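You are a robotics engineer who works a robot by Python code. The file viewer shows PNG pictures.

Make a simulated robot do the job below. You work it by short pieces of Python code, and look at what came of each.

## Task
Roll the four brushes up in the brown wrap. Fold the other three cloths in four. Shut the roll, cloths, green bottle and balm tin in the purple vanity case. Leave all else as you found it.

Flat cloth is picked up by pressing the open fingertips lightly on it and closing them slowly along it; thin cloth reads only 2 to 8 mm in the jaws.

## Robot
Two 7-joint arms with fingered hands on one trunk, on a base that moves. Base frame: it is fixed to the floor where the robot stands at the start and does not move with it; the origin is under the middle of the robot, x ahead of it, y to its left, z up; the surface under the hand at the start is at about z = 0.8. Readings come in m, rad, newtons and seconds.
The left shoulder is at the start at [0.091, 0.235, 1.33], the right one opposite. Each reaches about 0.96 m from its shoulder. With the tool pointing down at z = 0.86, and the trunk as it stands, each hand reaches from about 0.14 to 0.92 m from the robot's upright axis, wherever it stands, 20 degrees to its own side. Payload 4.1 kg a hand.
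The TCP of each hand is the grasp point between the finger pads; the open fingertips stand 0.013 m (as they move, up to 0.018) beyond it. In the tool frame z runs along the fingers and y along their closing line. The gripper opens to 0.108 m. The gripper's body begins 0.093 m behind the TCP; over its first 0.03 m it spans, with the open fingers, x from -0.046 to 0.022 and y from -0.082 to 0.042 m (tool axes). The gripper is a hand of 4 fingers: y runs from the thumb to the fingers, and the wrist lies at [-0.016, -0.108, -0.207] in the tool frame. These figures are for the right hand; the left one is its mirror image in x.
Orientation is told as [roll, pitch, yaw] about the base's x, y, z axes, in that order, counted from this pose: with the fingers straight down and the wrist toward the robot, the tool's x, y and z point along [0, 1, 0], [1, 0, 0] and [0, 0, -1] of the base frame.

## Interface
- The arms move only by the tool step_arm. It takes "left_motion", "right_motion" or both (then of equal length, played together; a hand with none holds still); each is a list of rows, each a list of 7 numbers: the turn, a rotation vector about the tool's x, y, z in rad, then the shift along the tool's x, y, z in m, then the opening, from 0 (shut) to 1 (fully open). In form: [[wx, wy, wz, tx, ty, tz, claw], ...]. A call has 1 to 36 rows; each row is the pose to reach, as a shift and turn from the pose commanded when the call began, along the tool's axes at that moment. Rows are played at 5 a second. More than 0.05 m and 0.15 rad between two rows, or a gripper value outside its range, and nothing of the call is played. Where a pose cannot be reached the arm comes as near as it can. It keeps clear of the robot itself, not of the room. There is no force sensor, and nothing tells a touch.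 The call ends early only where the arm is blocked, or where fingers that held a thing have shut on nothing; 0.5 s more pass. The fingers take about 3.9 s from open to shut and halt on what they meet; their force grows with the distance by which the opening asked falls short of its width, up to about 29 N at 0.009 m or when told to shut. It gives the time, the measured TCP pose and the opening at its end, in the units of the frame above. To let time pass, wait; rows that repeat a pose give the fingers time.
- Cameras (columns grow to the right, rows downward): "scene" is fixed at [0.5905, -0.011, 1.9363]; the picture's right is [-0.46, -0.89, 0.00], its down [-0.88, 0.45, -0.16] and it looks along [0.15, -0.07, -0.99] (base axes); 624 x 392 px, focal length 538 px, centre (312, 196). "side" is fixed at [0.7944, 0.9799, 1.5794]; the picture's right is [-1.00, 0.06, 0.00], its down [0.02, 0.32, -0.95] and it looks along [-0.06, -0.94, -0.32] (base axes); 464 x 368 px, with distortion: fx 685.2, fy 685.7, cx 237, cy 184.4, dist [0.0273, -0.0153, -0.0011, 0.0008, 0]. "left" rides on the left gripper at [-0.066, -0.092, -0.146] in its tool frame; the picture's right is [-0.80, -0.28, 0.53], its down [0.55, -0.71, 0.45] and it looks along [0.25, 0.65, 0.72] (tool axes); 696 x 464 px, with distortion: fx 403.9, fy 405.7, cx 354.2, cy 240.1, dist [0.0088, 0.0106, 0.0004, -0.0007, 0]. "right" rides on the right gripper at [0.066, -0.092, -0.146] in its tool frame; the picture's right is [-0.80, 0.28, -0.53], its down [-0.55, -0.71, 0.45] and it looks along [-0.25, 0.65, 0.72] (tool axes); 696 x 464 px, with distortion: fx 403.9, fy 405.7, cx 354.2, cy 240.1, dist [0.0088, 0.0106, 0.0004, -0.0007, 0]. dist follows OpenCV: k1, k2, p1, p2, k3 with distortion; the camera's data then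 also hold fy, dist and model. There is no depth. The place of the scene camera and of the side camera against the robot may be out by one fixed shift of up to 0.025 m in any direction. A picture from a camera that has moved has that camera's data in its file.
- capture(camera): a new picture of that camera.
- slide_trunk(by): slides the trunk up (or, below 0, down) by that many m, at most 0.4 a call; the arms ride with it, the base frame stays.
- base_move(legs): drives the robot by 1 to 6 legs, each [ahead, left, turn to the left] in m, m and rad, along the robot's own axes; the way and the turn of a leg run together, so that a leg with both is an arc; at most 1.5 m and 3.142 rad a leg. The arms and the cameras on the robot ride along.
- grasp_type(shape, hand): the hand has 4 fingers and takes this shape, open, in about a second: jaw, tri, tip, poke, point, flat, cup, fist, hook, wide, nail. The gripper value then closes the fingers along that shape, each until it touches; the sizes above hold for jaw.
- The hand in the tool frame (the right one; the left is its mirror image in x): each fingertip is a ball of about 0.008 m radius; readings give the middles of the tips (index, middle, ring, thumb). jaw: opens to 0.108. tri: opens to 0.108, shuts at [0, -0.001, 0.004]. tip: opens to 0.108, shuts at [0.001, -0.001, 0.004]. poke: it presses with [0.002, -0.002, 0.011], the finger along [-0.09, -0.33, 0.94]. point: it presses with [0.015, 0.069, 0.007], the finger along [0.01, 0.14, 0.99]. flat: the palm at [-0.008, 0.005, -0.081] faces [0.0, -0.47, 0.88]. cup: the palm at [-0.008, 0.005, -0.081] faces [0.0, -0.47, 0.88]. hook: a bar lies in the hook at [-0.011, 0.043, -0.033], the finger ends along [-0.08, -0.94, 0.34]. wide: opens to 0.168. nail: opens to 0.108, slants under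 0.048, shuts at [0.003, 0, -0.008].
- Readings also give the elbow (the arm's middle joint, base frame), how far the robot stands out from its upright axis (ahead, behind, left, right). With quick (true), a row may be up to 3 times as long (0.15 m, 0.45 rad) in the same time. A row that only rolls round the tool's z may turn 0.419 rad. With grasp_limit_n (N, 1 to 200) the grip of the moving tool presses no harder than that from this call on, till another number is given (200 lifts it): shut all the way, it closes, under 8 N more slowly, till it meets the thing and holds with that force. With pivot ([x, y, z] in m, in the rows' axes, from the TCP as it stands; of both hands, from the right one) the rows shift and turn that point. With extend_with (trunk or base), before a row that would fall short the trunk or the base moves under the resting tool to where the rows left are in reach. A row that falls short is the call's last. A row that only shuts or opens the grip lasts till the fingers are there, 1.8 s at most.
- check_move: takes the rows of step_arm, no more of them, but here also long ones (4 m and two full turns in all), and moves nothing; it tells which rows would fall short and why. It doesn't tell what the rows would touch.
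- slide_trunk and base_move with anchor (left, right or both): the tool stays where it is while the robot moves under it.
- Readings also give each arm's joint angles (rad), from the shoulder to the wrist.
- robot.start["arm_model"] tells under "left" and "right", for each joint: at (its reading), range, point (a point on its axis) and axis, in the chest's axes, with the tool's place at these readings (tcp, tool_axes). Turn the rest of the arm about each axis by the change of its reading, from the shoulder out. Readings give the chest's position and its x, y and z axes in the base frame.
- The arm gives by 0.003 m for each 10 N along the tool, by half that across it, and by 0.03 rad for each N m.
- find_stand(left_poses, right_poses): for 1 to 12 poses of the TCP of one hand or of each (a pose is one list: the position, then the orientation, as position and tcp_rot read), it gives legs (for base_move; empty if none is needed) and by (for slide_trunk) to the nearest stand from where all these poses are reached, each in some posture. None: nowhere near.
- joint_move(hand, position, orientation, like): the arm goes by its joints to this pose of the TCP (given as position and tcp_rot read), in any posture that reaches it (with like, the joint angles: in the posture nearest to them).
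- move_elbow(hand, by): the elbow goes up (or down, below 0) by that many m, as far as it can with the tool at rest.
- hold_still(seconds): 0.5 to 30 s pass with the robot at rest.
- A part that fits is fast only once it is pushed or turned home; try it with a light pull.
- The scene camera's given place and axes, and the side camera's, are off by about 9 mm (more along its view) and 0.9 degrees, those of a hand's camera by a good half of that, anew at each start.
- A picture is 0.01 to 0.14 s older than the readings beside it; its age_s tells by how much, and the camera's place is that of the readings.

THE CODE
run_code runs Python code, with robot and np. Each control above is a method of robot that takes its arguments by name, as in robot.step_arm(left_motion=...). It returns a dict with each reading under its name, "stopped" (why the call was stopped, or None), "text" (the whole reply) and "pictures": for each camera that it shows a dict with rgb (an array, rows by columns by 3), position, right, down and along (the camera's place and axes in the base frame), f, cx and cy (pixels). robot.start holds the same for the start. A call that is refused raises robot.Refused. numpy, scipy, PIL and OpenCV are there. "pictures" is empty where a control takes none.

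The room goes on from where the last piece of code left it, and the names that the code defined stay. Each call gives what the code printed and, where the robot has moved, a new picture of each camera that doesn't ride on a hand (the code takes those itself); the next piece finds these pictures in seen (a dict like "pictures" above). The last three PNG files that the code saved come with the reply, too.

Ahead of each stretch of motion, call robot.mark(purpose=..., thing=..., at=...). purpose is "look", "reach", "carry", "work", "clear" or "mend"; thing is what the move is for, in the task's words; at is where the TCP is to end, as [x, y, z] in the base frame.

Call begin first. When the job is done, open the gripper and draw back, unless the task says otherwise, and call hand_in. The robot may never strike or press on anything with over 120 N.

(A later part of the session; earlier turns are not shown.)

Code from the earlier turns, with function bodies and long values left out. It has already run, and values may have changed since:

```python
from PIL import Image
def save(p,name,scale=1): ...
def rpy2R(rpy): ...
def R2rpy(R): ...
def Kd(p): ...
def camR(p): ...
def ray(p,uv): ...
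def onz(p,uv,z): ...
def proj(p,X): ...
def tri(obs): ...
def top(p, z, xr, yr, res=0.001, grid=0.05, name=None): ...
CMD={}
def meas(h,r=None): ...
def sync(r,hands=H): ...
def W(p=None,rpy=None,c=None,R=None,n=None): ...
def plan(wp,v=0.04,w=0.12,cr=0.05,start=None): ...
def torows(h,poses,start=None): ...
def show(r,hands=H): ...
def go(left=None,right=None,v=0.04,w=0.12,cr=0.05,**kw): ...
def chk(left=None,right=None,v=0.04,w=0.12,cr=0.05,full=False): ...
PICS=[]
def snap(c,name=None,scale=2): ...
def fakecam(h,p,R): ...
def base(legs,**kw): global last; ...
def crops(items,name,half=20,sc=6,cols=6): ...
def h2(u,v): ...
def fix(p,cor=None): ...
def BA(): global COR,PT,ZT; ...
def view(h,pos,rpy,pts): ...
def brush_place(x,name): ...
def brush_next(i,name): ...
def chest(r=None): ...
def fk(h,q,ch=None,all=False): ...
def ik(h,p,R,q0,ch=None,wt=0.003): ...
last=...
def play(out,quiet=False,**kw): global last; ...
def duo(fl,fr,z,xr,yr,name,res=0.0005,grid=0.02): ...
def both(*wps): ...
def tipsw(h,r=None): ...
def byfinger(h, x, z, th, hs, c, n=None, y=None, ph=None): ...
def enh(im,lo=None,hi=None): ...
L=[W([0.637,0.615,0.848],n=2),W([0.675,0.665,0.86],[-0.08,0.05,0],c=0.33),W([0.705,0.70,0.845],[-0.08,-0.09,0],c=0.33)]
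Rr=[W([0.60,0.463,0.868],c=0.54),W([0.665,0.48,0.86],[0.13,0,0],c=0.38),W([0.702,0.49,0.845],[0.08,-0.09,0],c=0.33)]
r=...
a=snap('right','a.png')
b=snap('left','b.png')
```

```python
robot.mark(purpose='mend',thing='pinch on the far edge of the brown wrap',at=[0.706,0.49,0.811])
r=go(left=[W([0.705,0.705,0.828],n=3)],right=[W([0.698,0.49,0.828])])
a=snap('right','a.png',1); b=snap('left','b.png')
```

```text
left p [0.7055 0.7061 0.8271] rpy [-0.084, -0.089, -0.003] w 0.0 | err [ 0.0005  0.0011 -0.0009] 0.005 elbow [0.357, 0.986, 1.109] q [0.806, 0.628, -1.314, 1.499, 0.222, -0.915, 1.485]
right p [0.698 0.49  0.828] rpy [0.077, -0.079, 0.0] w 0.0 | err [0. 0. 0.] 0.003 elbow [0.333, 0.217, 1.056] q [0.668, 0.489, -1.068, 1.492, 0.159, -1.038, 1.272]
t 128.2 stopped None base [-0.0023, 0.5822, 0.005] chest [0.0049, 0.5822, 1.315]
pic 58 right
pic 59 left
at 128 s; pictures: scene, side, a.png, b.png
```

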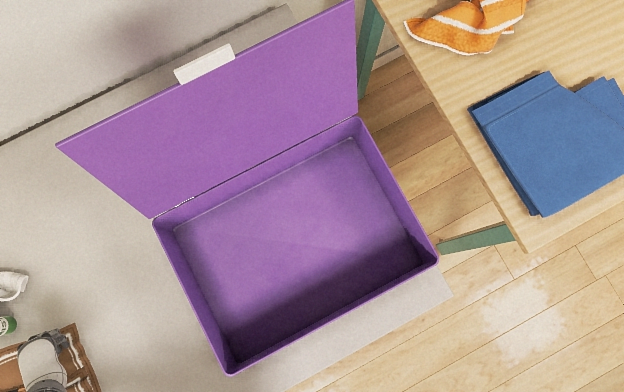

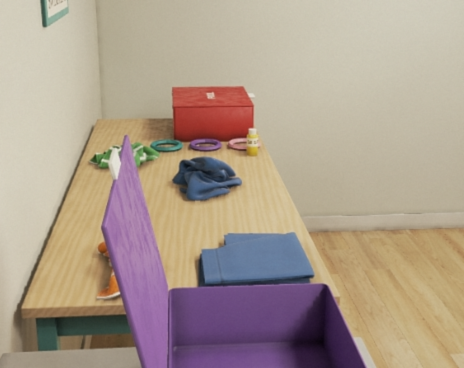

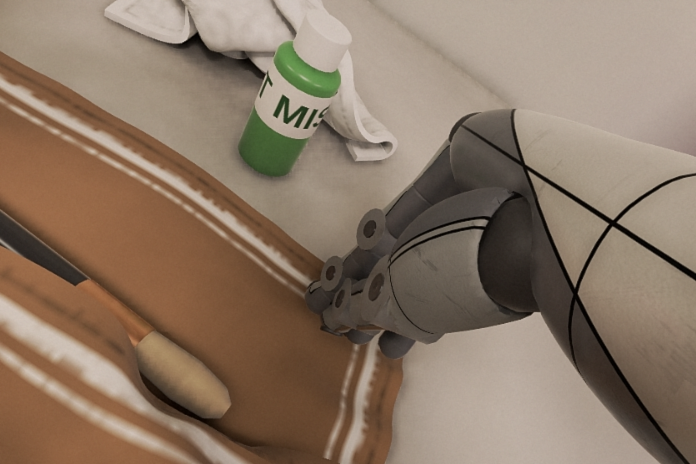

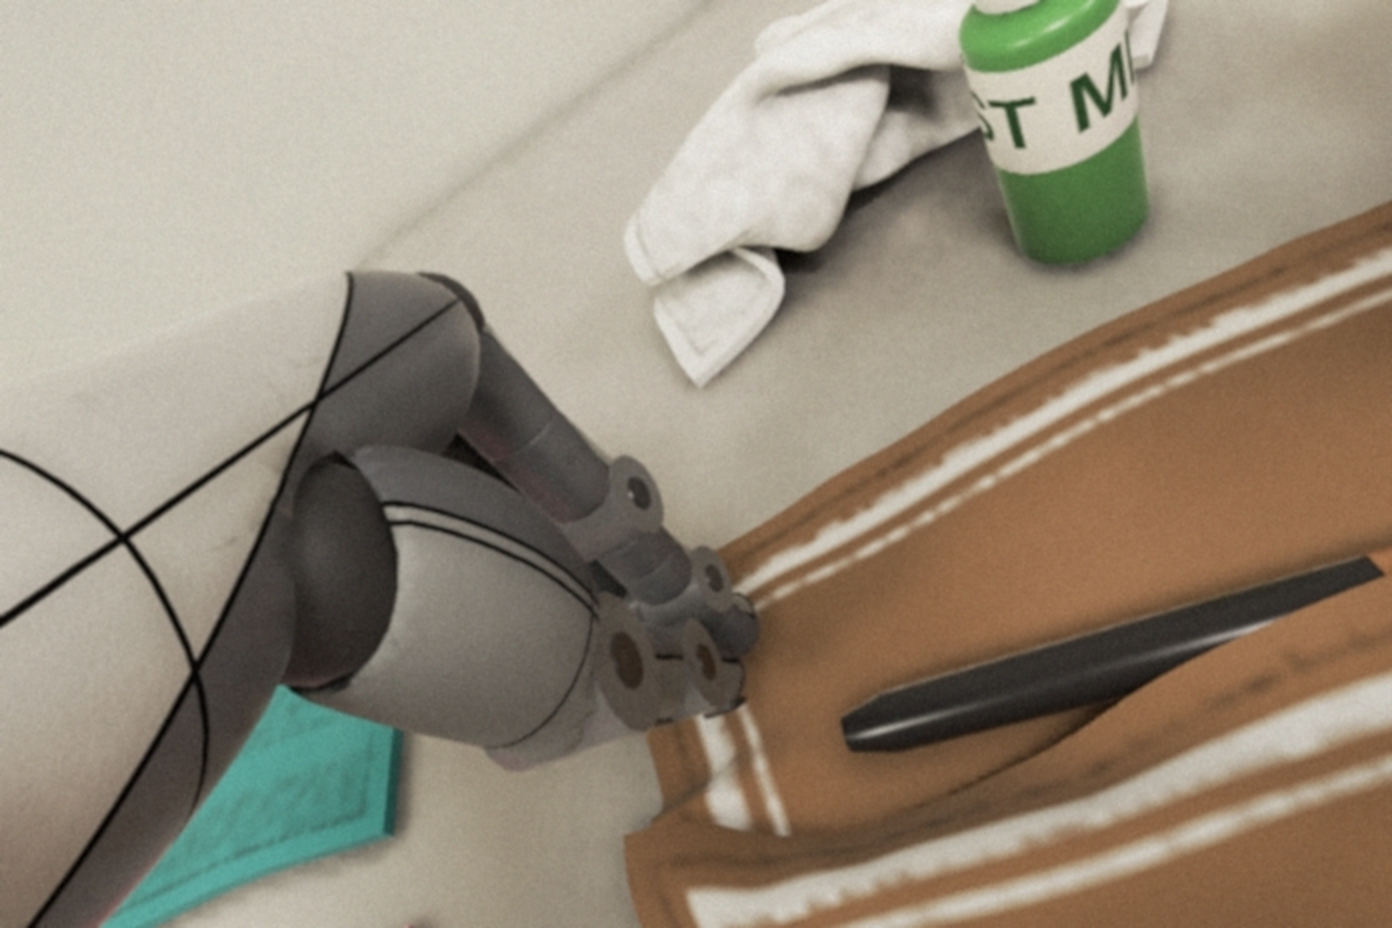

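```python
r=go(left=[W([0.712,0.708,0.826],[-0.1,0.06,0],c=0.37),W([0.712,0.708,0.812],n=3)],right=[W([0.703,0.492,0.826],[0.1,0.06,0],c=0.39),W([0.703,0.492,0.812])],cr=0.06)
print(tipsw('left'),tipsw('right'))
a=snap('right','a.png'); b=snap('left','b.png')
```

```text
left p [0.713  0.7087 0.8151] rpy [-0.098, 0.051, -0.003] w 0.0384 | err [0.001  0.0007 0.0031] 0.010 elbow [0.376, 0.971, 1.124] q [0.873, 0.602, -1.328, 1.408, 0.475, -0.887, 1.356]
right p [0.7034 0.4924 0.8144] rpy [0.099, 0.052, 0.0] w 0.0422 | err [0.0004 0.0004 0.0024] 0.008 elbow [0.35, 0.231, 1.067] q [0.724, 0.461, -1.059, 1.4, 0.356, -1.037, 1.182]
t 132.7 stopped None base [-0.0022, 0.5822, 0.005] chest [0.0036, 0.5821, 1.3153]
[[0.741  0.6994 0.8093]
 [0.7396 0.718  0.8082]
 [0.7411 0.7368 0.8113]
 [0.6846 0.7105 0.8137]] [[0.7318 0.5018 0.8099]
 [0.7312 0.4832 0.8084]
 [0.7321 0.4649 0.809 ]
 [0.6735 0.4903 0.8128]]
pic 60 right
pic 61 left
at 133 s; pictures: scene, side, a.png, b.png
```

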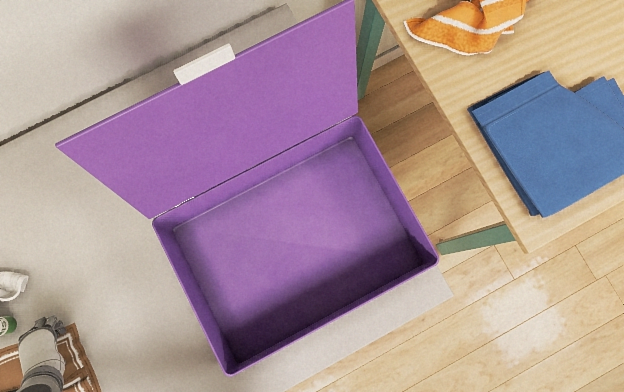

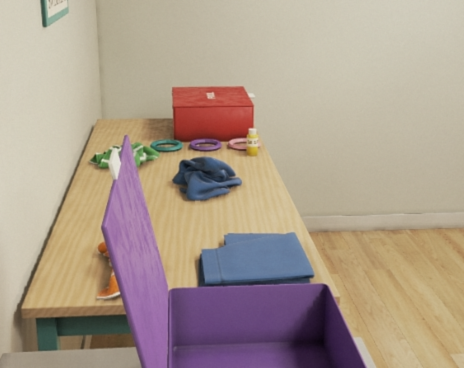

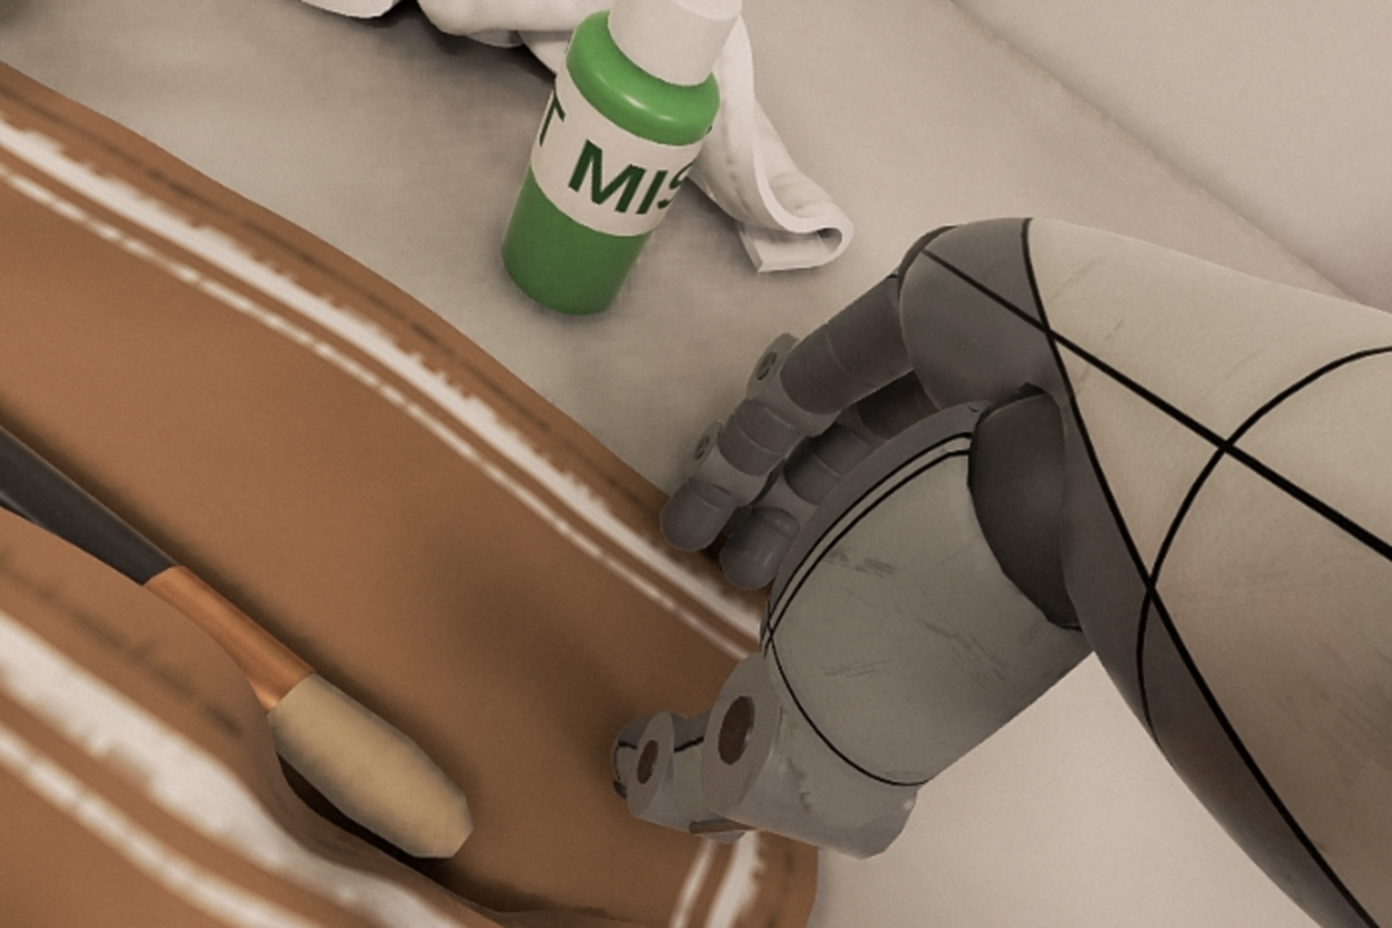

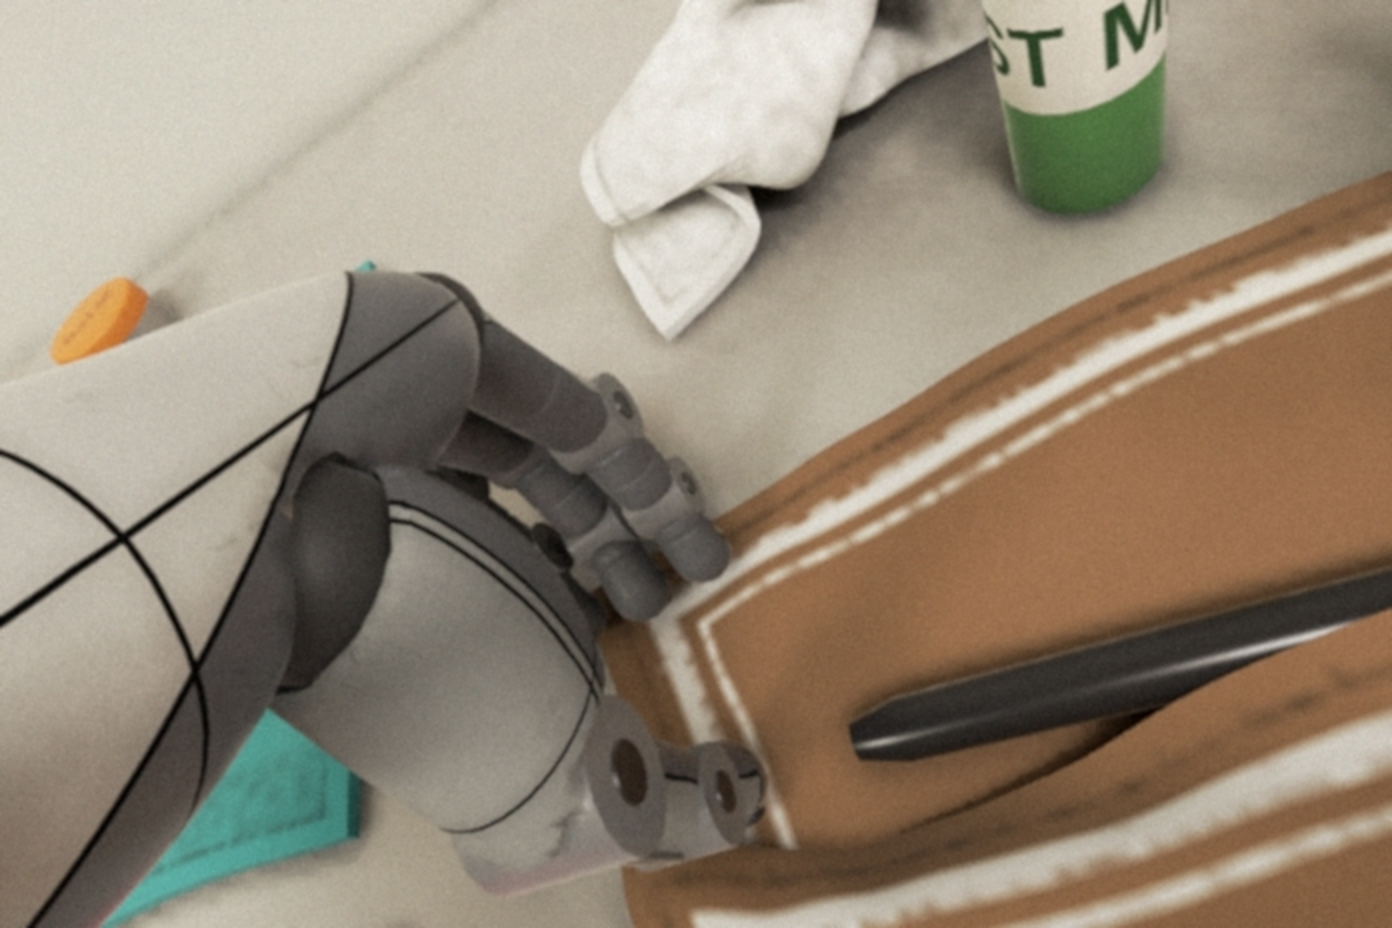

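```python
robot.mark(purpose='work',thing='pinch the far edge of the brown wrap',at=[0.693,0.492,0.811])
r=go(left=[W([0.702,0.708,0.8105],[-0.1,0.04,0],c=0.0)],right=[W([0.692,0.492,0.8105],[0.1,0.04,0],c=0.0)],cr=0.035,grasp_limit_n=20)
print(r['left_fingertips'],r['right_fingertips'])
a=snap('right','a.png'); b=snap('left','b.png')
```

```text
left p [0.7029 0.7082 0.813 ] rpy [-0.103, 0.04, 0.002] w 0.0034 | err [0.0009 0.0002 0.0025] 0.004 elbow [0.369, 0.978, 1.117] q [0.846, 0.614, -1.319, 1.449, 0.431, -0.902, 1.386]
right p [0.6927 0.4926 0.812 ] rpy [0.103, 0.035, 0.004] w 0.0065 | err [0.0007 0.0006 0.0015] 0.007 elbow [0.343, 0.223, 1.063] q [0.703, 0.482, -1.077, 1.445, 0.319, -1.037, 1.22]
t 136.0 stopped None base [-0.0023, 0.5822, 0.005] chest [0.0036, 0.5821, 1.3142]
[[-0.0079, 0.0091, 0.0041], [0.0098, 0.0065, 0.0016], [0.0269, 0.0049, 0.0003], [-0.0028, 0.0007, -0.0005]] [[0.0081, 0.0108, 0.0041], [-0.0104, 0.0065, 0.0007], [-0.0268, 0.0065, 0.0001], [0.0023, 0.0032, -0.0007]]
pic 62 right
pic 63 left
at 136 s; pictures: scene, side, a.png, b.png
```

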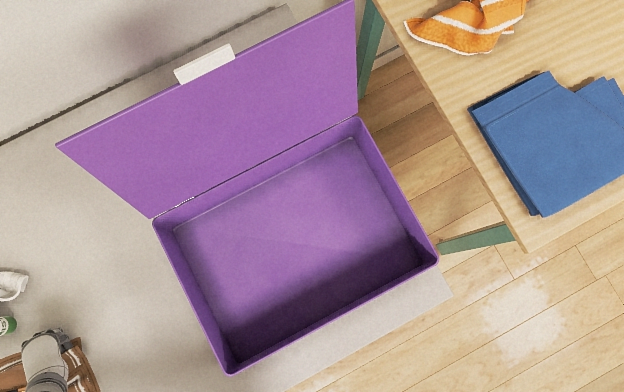

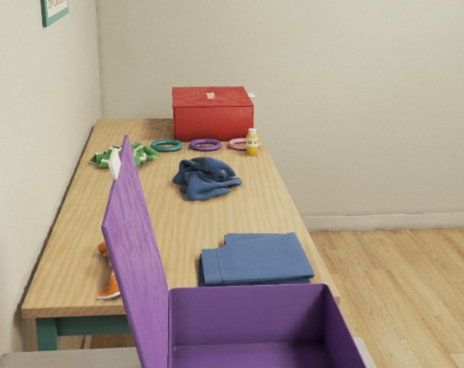

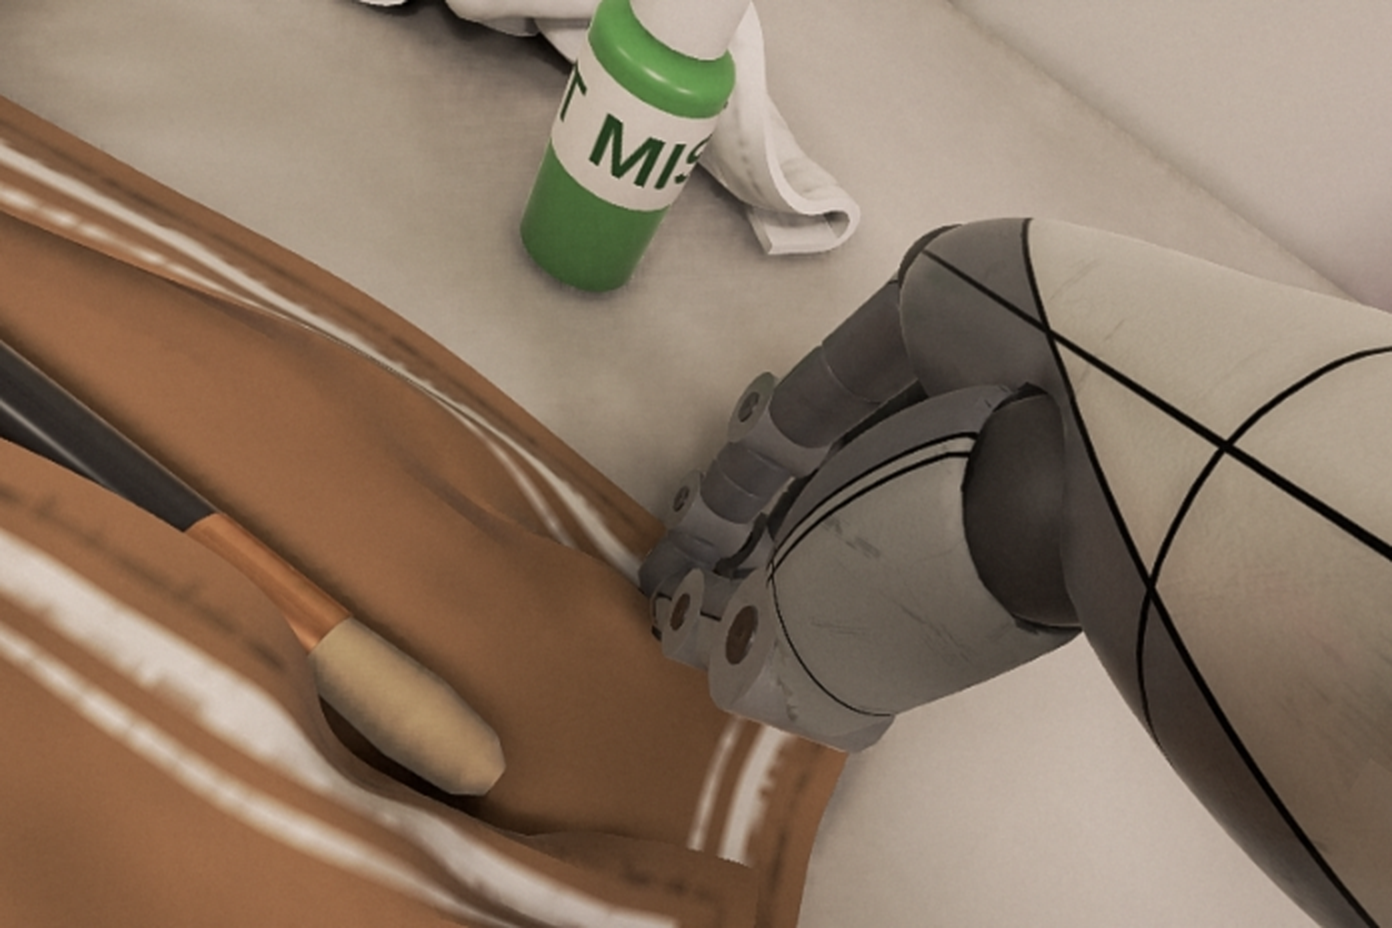

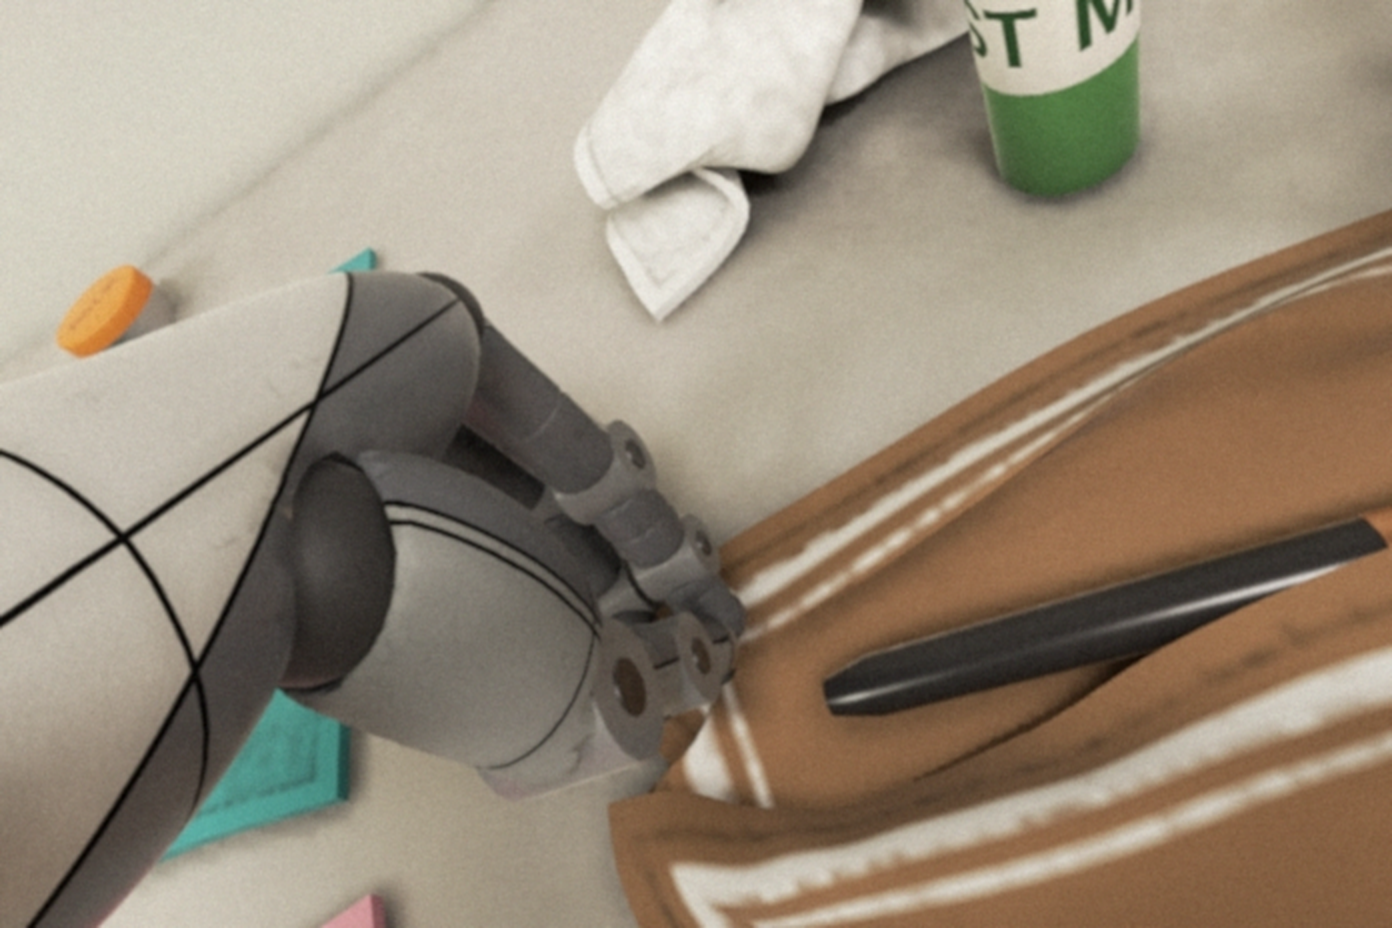

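```python
robot.mark(purpose='work',thing='wrap the far edge round the brushes',at=[0.48,0.492,0.83])
o1=dict(yl=0.708,yr=0.492,ph=0.1)
r=go(**both((0.692,0.828,0.0,0,3,dict(o1,dl=0.006,dr=-0.004)),(0.665,0.858,-0.05,0,4,dict(o1,dl=0.004,dr=-0.003)),(0.61,0.882,-0.1,0,5,o1)))
a=snap('right','a.png'); b=snap('left','b.png')
```

```text
NOTE ['stopped in row 7 (right hand): the held thing left the tool; the commanded pose is now the measured one']
left p [0.6788 0.7091 0.8511] rpy [-0.099, -0.038, 0.002] w 0.0 | err [ 0.0688  0.0011 -0.0309] 0.062 elbow [0.353, 1.008, 1.122] q [0.81, 0.696, -1.299, 1.653, 0.298, -1.002, 1.477]
right p [0.6711 0.4919 0.8502] rpy [0.1, -0.04, 0.0] w 0.0 | err [ 0.0611 -0.0001 -0.0318] 0.060 elbow [0.327, 0.2, 1.06] q [0.654, 0.536, -1.052, 1.639, 0.213, -1.133, 1.272]
t 138.5 stopped stopped in row 7 (right hand): the held thing left the tool; the commanded pose is now the measured one base [-0.0022, 0.5822, 0.005] chest [0.0046, 0.5822, 1.3144]
Traceback (most recent call last):
  File "code56", line 4, in <module>
    r=go(**both((0.692,0.828,0.0,0,3,dict(o1,dl=0.006,dr=-0.004)),(0.665,0.858,-0.05,0,4,dict(o1,dl=0.004,dr=-0.003)),(0.61,0.882,-0.1,0,5,o1)))
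  File "code3", line 75, in go
    return play(plan(wp,v,w,cr),**kw)
  File "code25", line 13, in play
    show(r,list(out)); sync(r,list(out)); raise RuntimeError('stopped: %s'%r['stopped'])
                                          ^^^^^^^^^^^^^^^^^^^^^^^^^^^^^^^^^^^^^^^^^^^^^^
RuntimeError: stopped: stopped in row 7 (right hand): the held thing left the tool; the commanded pose is now the measured one
at 138 s; pictures: scene, side
```

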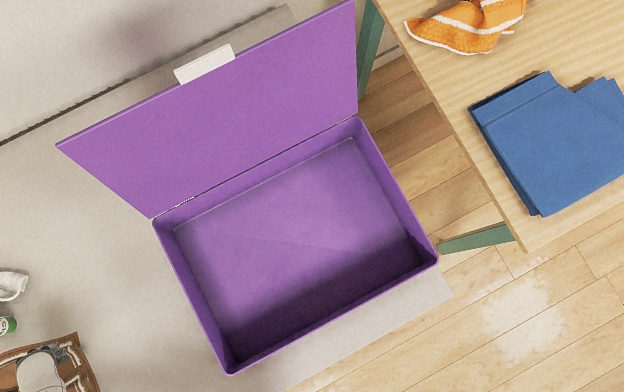

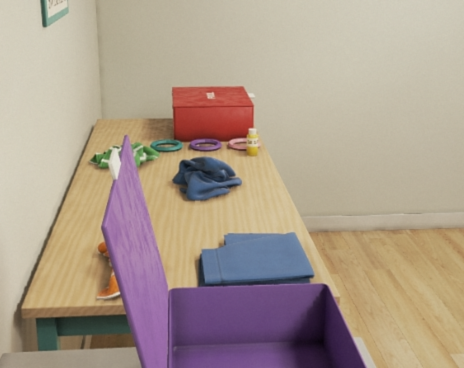

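```python
print(last['left_fingertips'],last['right_fingertips'])
a=snap('right','a.png'); b=snap('left','b.png')
```

```text
[[-0.0091, 0.0067, 0.0035], [0.0103, 0.0029, 0.0029], [0.0269, 0.0049, 0.0003], [-0.0017, -0.0024, 0.0028]] [[0.0089, 0.0069, 0.0048], [-0.01, 0.0052, 0.0029], [-0.0277, 0.0041, -0.0004], [0.0019, -0.0039, 0.0029]]
pic 64 right
pic 65 left
at 138 s; pictures: a.png, b.png
```

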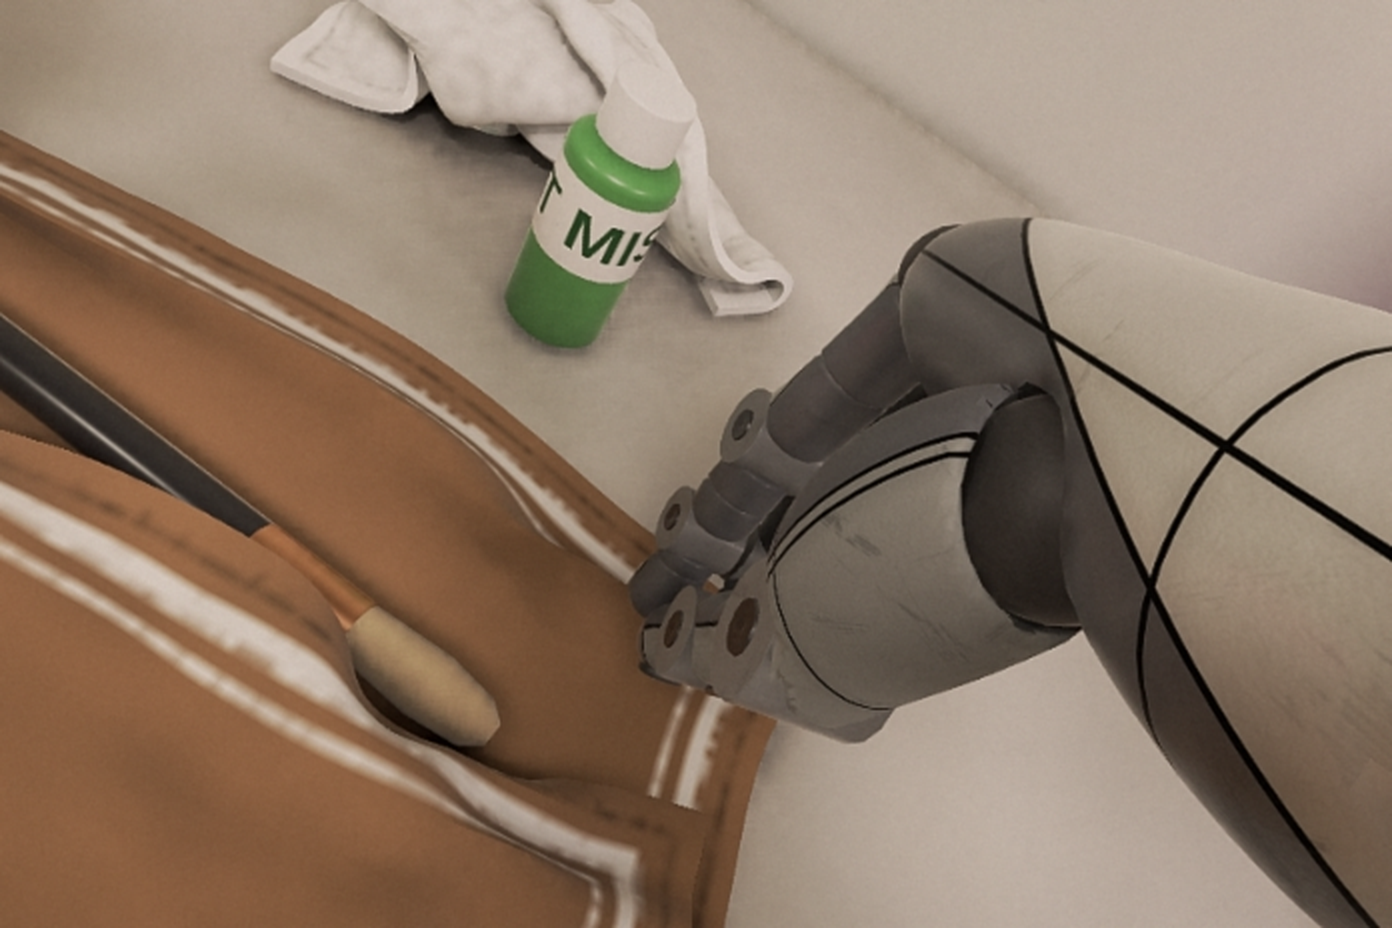

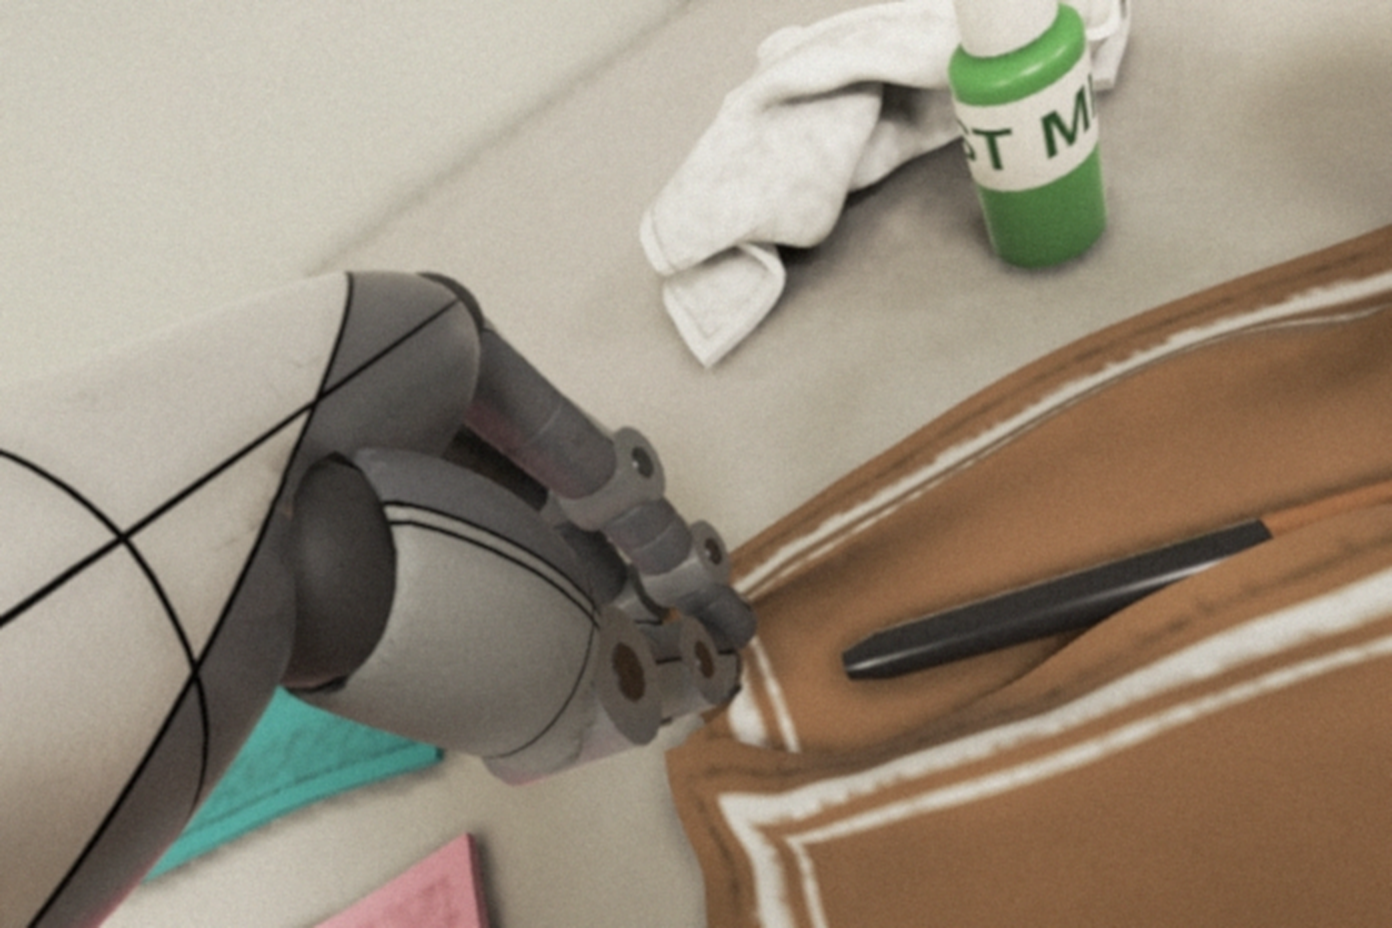

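```python
duo(fix(PICS[65]),fix(PICS[64]),0.803,(0.60,0.80),(0.42,0.78),'c.png',res=0.0004)
```

```text
at 138 s; pictures: c.png
```

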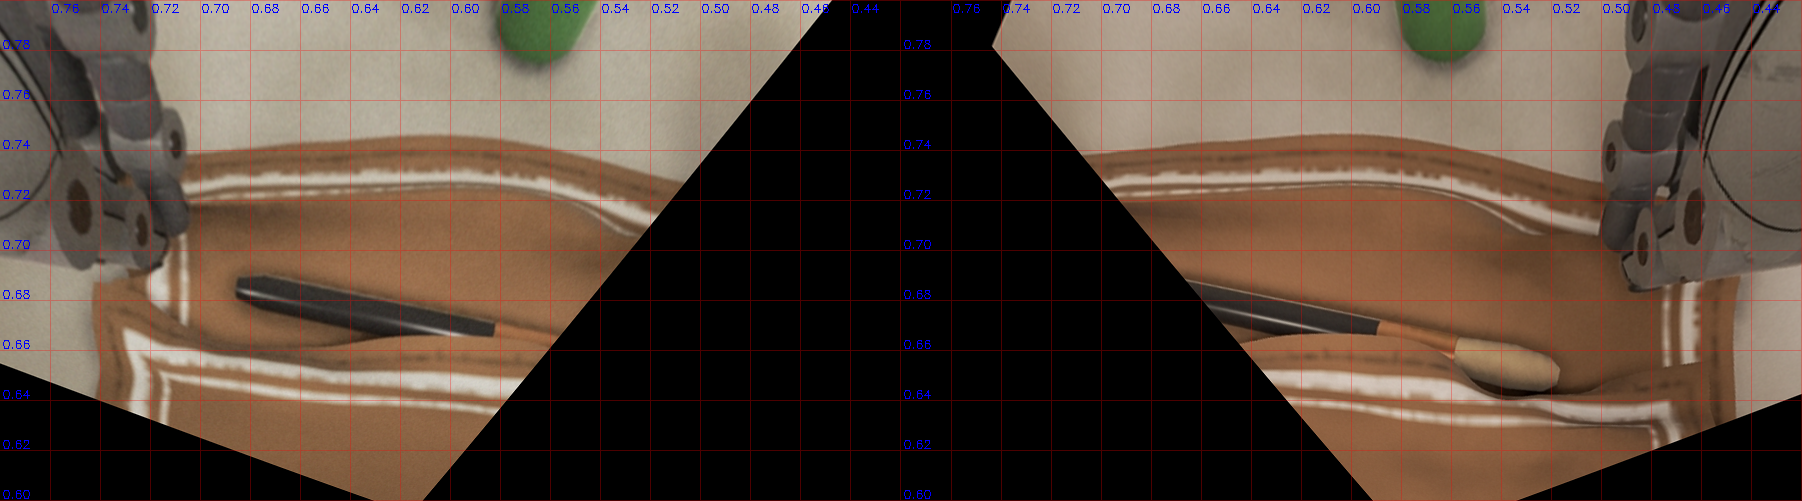

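```python
CMD['left']=CMD['left'][:2]+(0.0,); CMD['right']=CMD['right'][:2]+(0.0,)
robot.mark(purpose='mend',thing='pinch on the far edge of the brown wrap',at=[0.69,0.492,0.81])
r=go(left=[W([0.707,0.706,0.832],[-0.05,0.0,0],c=0.35),W([0.707,0.706,0.8095],n=4)],right=[W([0.691,0.492,0.832],[0.05,0.0,0],c=0.41),W([0.691,0.492,0.8095])],cr=0.06)
print(tipsw('left'),tipsw('right'))
a=snap('right'); b=snap('left')
Image.fromarray(np.hstack([b['rgb'],a['rgb']]).astype(np.uint8)).save('c.png')
robot.mark(purpose='work',thing='pinch the far edge of the brown wrap',at=[0.69,0.492,0.81])
r=go(left=[W([0.704,0.706,0.8095],c=0.0)],right=[W([0.688,0.492,0.8095],c=0.0)],cr=0.035,grasp_limit_n=200)
print(r['left_fingertips'],r['right_fingertips'])
a=snap('right','a.png'); b=snap('left','b.png')
```

```text
left p [0.7071 0.7057 0.8133] rpy [-0.051, -0.009, -0.002] w 0.0372 | err [ 0.0001 -0.0003  0.0038] 0.009 elbow [0.368, 0.97, 1.111] q [0.838, 0.59, -1.321, 1.433, 0.344, -0.935, 1.401]
right p [0.6912 0.4922 0.8128] rpy [0.054, -0.003, 0.002] w 0.0437 | err [0.0002 0.0002 0.0033] 0.005 elbow [0.339, 0.228, 1.057] q [0.688, 0.463, -1.077, 1.449, 0.237, -1.07, 1.225]
t 141.4 stopped None base [-0.0022, 0.5822, 0.005] chest [0.0028, 0.5821, 1.3147]
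[[0.7324 0.697  0.8098]
 [0.7333 0.7152 0.8084]
 [0.7338 0.7325 0.8123]
 [0.6804 0.7083 0.8102]] [[0.72   0.5021 0.8107]
 [0.7202 0.4819 0.8083]
 [0.7213 0.4637 0.8112]
 [0.6608 0.4889 0.8094]]
pic 66 right
pic 67 left
left p [0.704  0.7049 0.8128] rpy [-0.054, -0.009, -0.002] w 0.0015 | err [ 0.     -0.0011  0.0033] 0.010 elbow [0.367, 0.971, 1.11] q [0.833, 0.593, -1.321, 1.443, 0.339, -0.939, 1.405]
right p [0.6885 0.4925 0.8136] rpy [0.051, -0.004, 0.002] w 0.0 | err [0.0005 0.0005 0.0041] 0.005 elbow [0.338, 0.227, 1.056] q [0.686, 0.464, -1.077, 1.461, 0.234, -1.079, 1.227]
t 145.4 stopped None base [-0.0022, 0.5822, 0.005] chest [0.0028, 0.5819, 1.3145]
[[-0.0098, 0.0092, 0.0044], [0.0103, 0.007, 0.0028], [0.0272, 0.0038, -0.0001], [-0.0025, -0.002, 0.0007]] [[0.0101, 0.0049, 0.0046], [-0.0104, 0.0035, 0.0048], [-0.0272, 0.0, -0.0005], [0.0013, -0.0035, 0.0043]]
pic 68 right
pic 69 left
at 146 s; pictures: scene, side, c.png, a.png, b.png
```

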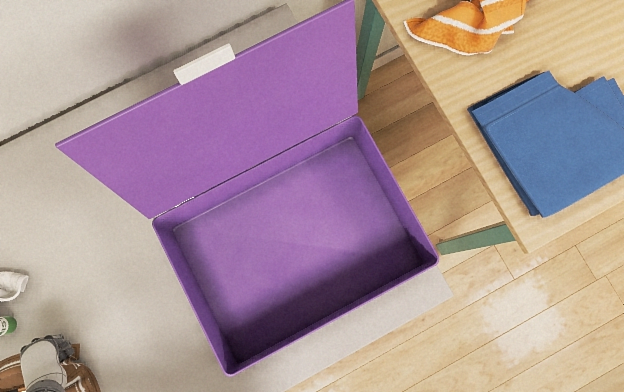

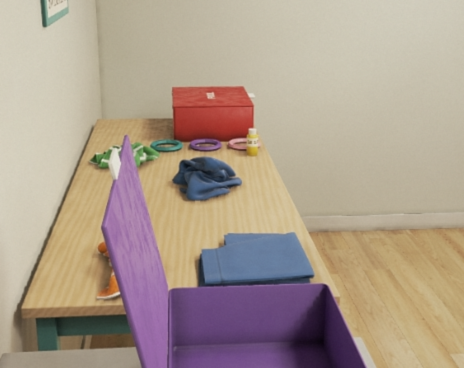

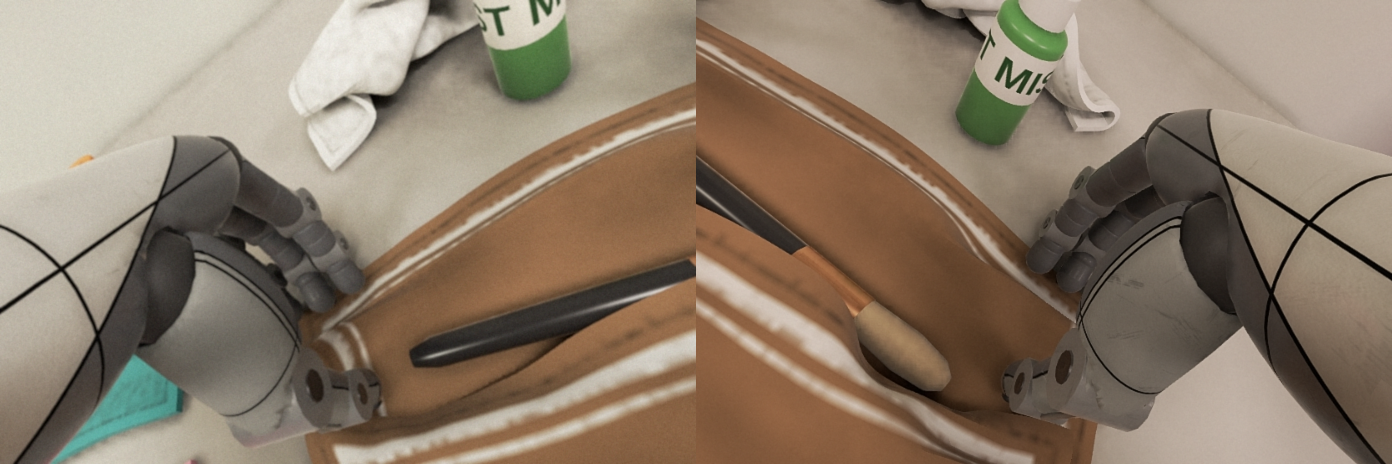

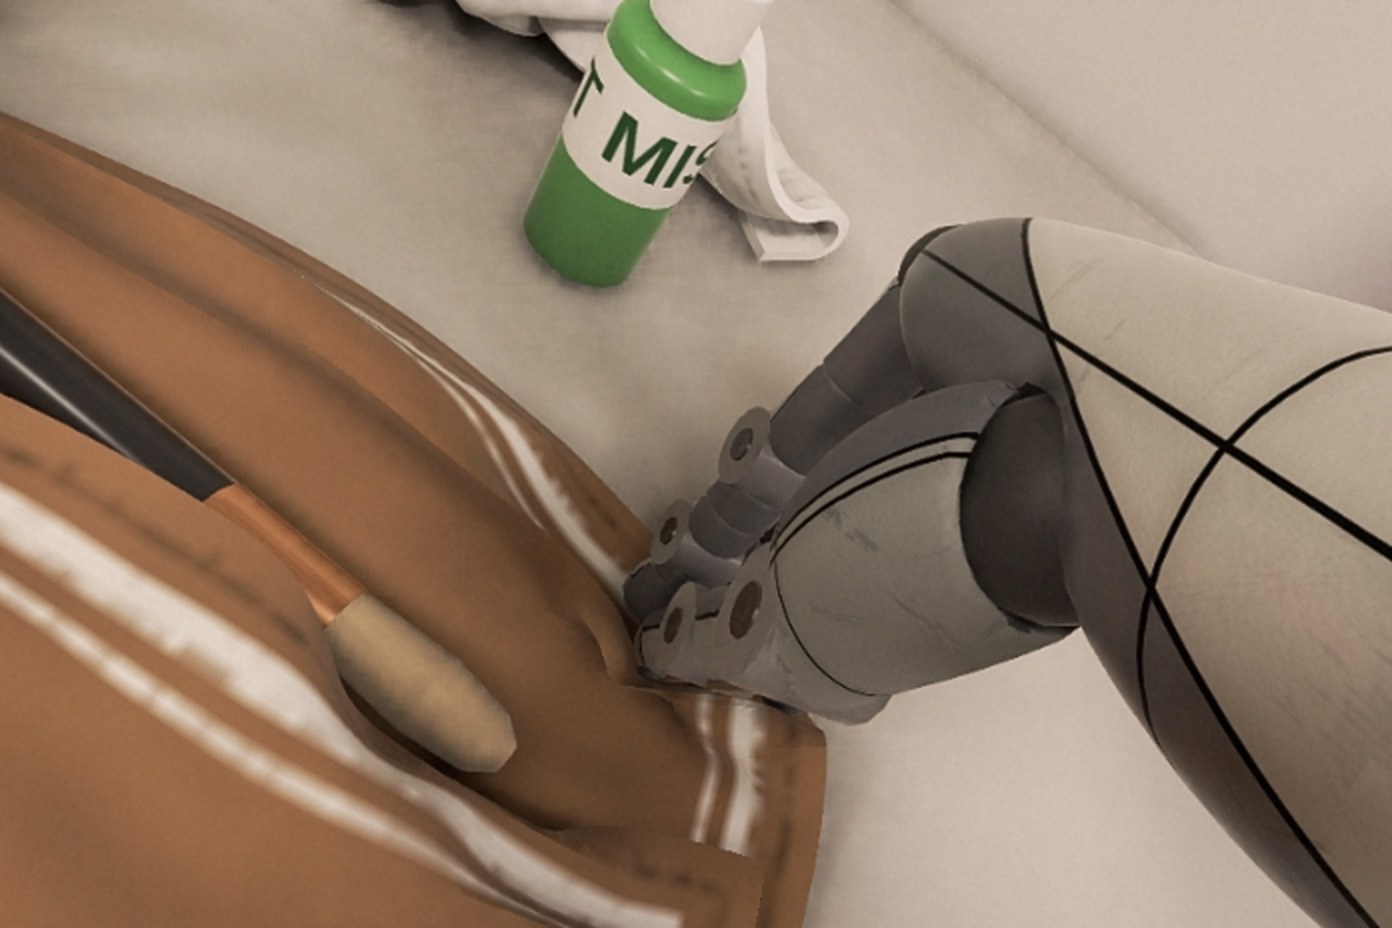

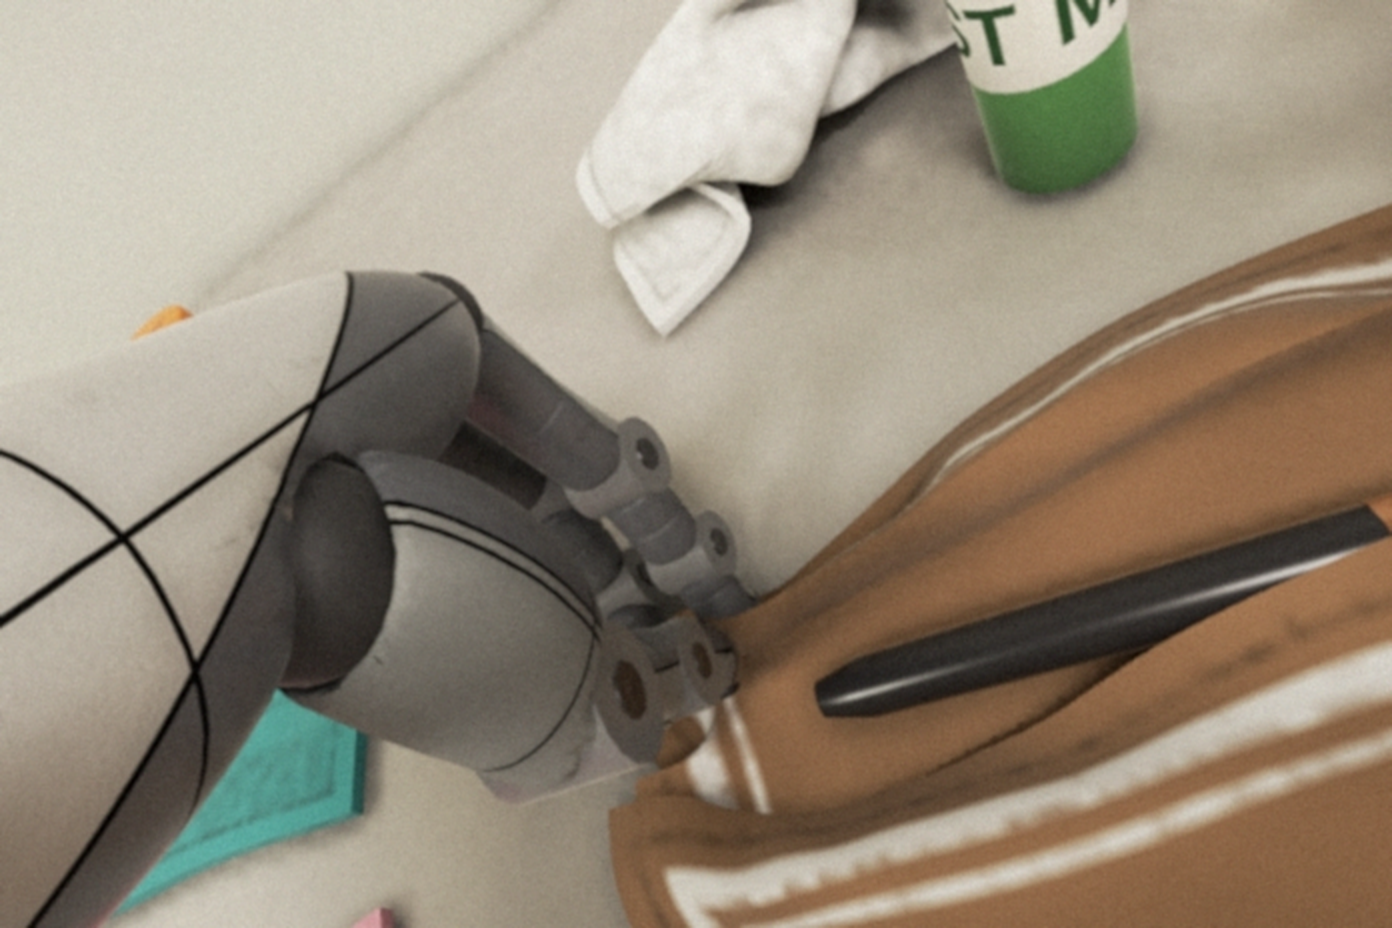

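```python
robot.mark(purpose='mend',thing='right pinch on the far edge of the brown wrap',at=[0.665,0.492,0.81])
r=go(right=[W([0.688,0.492,0.83],c=0.08,n=2),W([0.683,0.494,0.83],[0.05,-0.01,0],c=0.35)],cr=0.07)
a=snap('right','a.png')
top(fix(a),0.804,(0.60,0.80),(0.42,0.68),name='c.png',res=0.0003,grid=0.02)
```

```text
right p [0.683  0.4944 0.8302] rpy [0.052, -0.01, 0.002] w 0.0372 | err [0.     0.0004 0.0002] 0.003 elbow [0.338, 0.219, 1.061] q [0.689, 0.489, -1.079, 1.529, 0.234, -1.124, 1.244]
t 148.5 stopped None base [-0.0023, 0.5822, 0.005] chest [0.0038, 0.5822, 1.3146]
pic 70 right
at 148 s; pictures: scene, side, a.png, c.png
```

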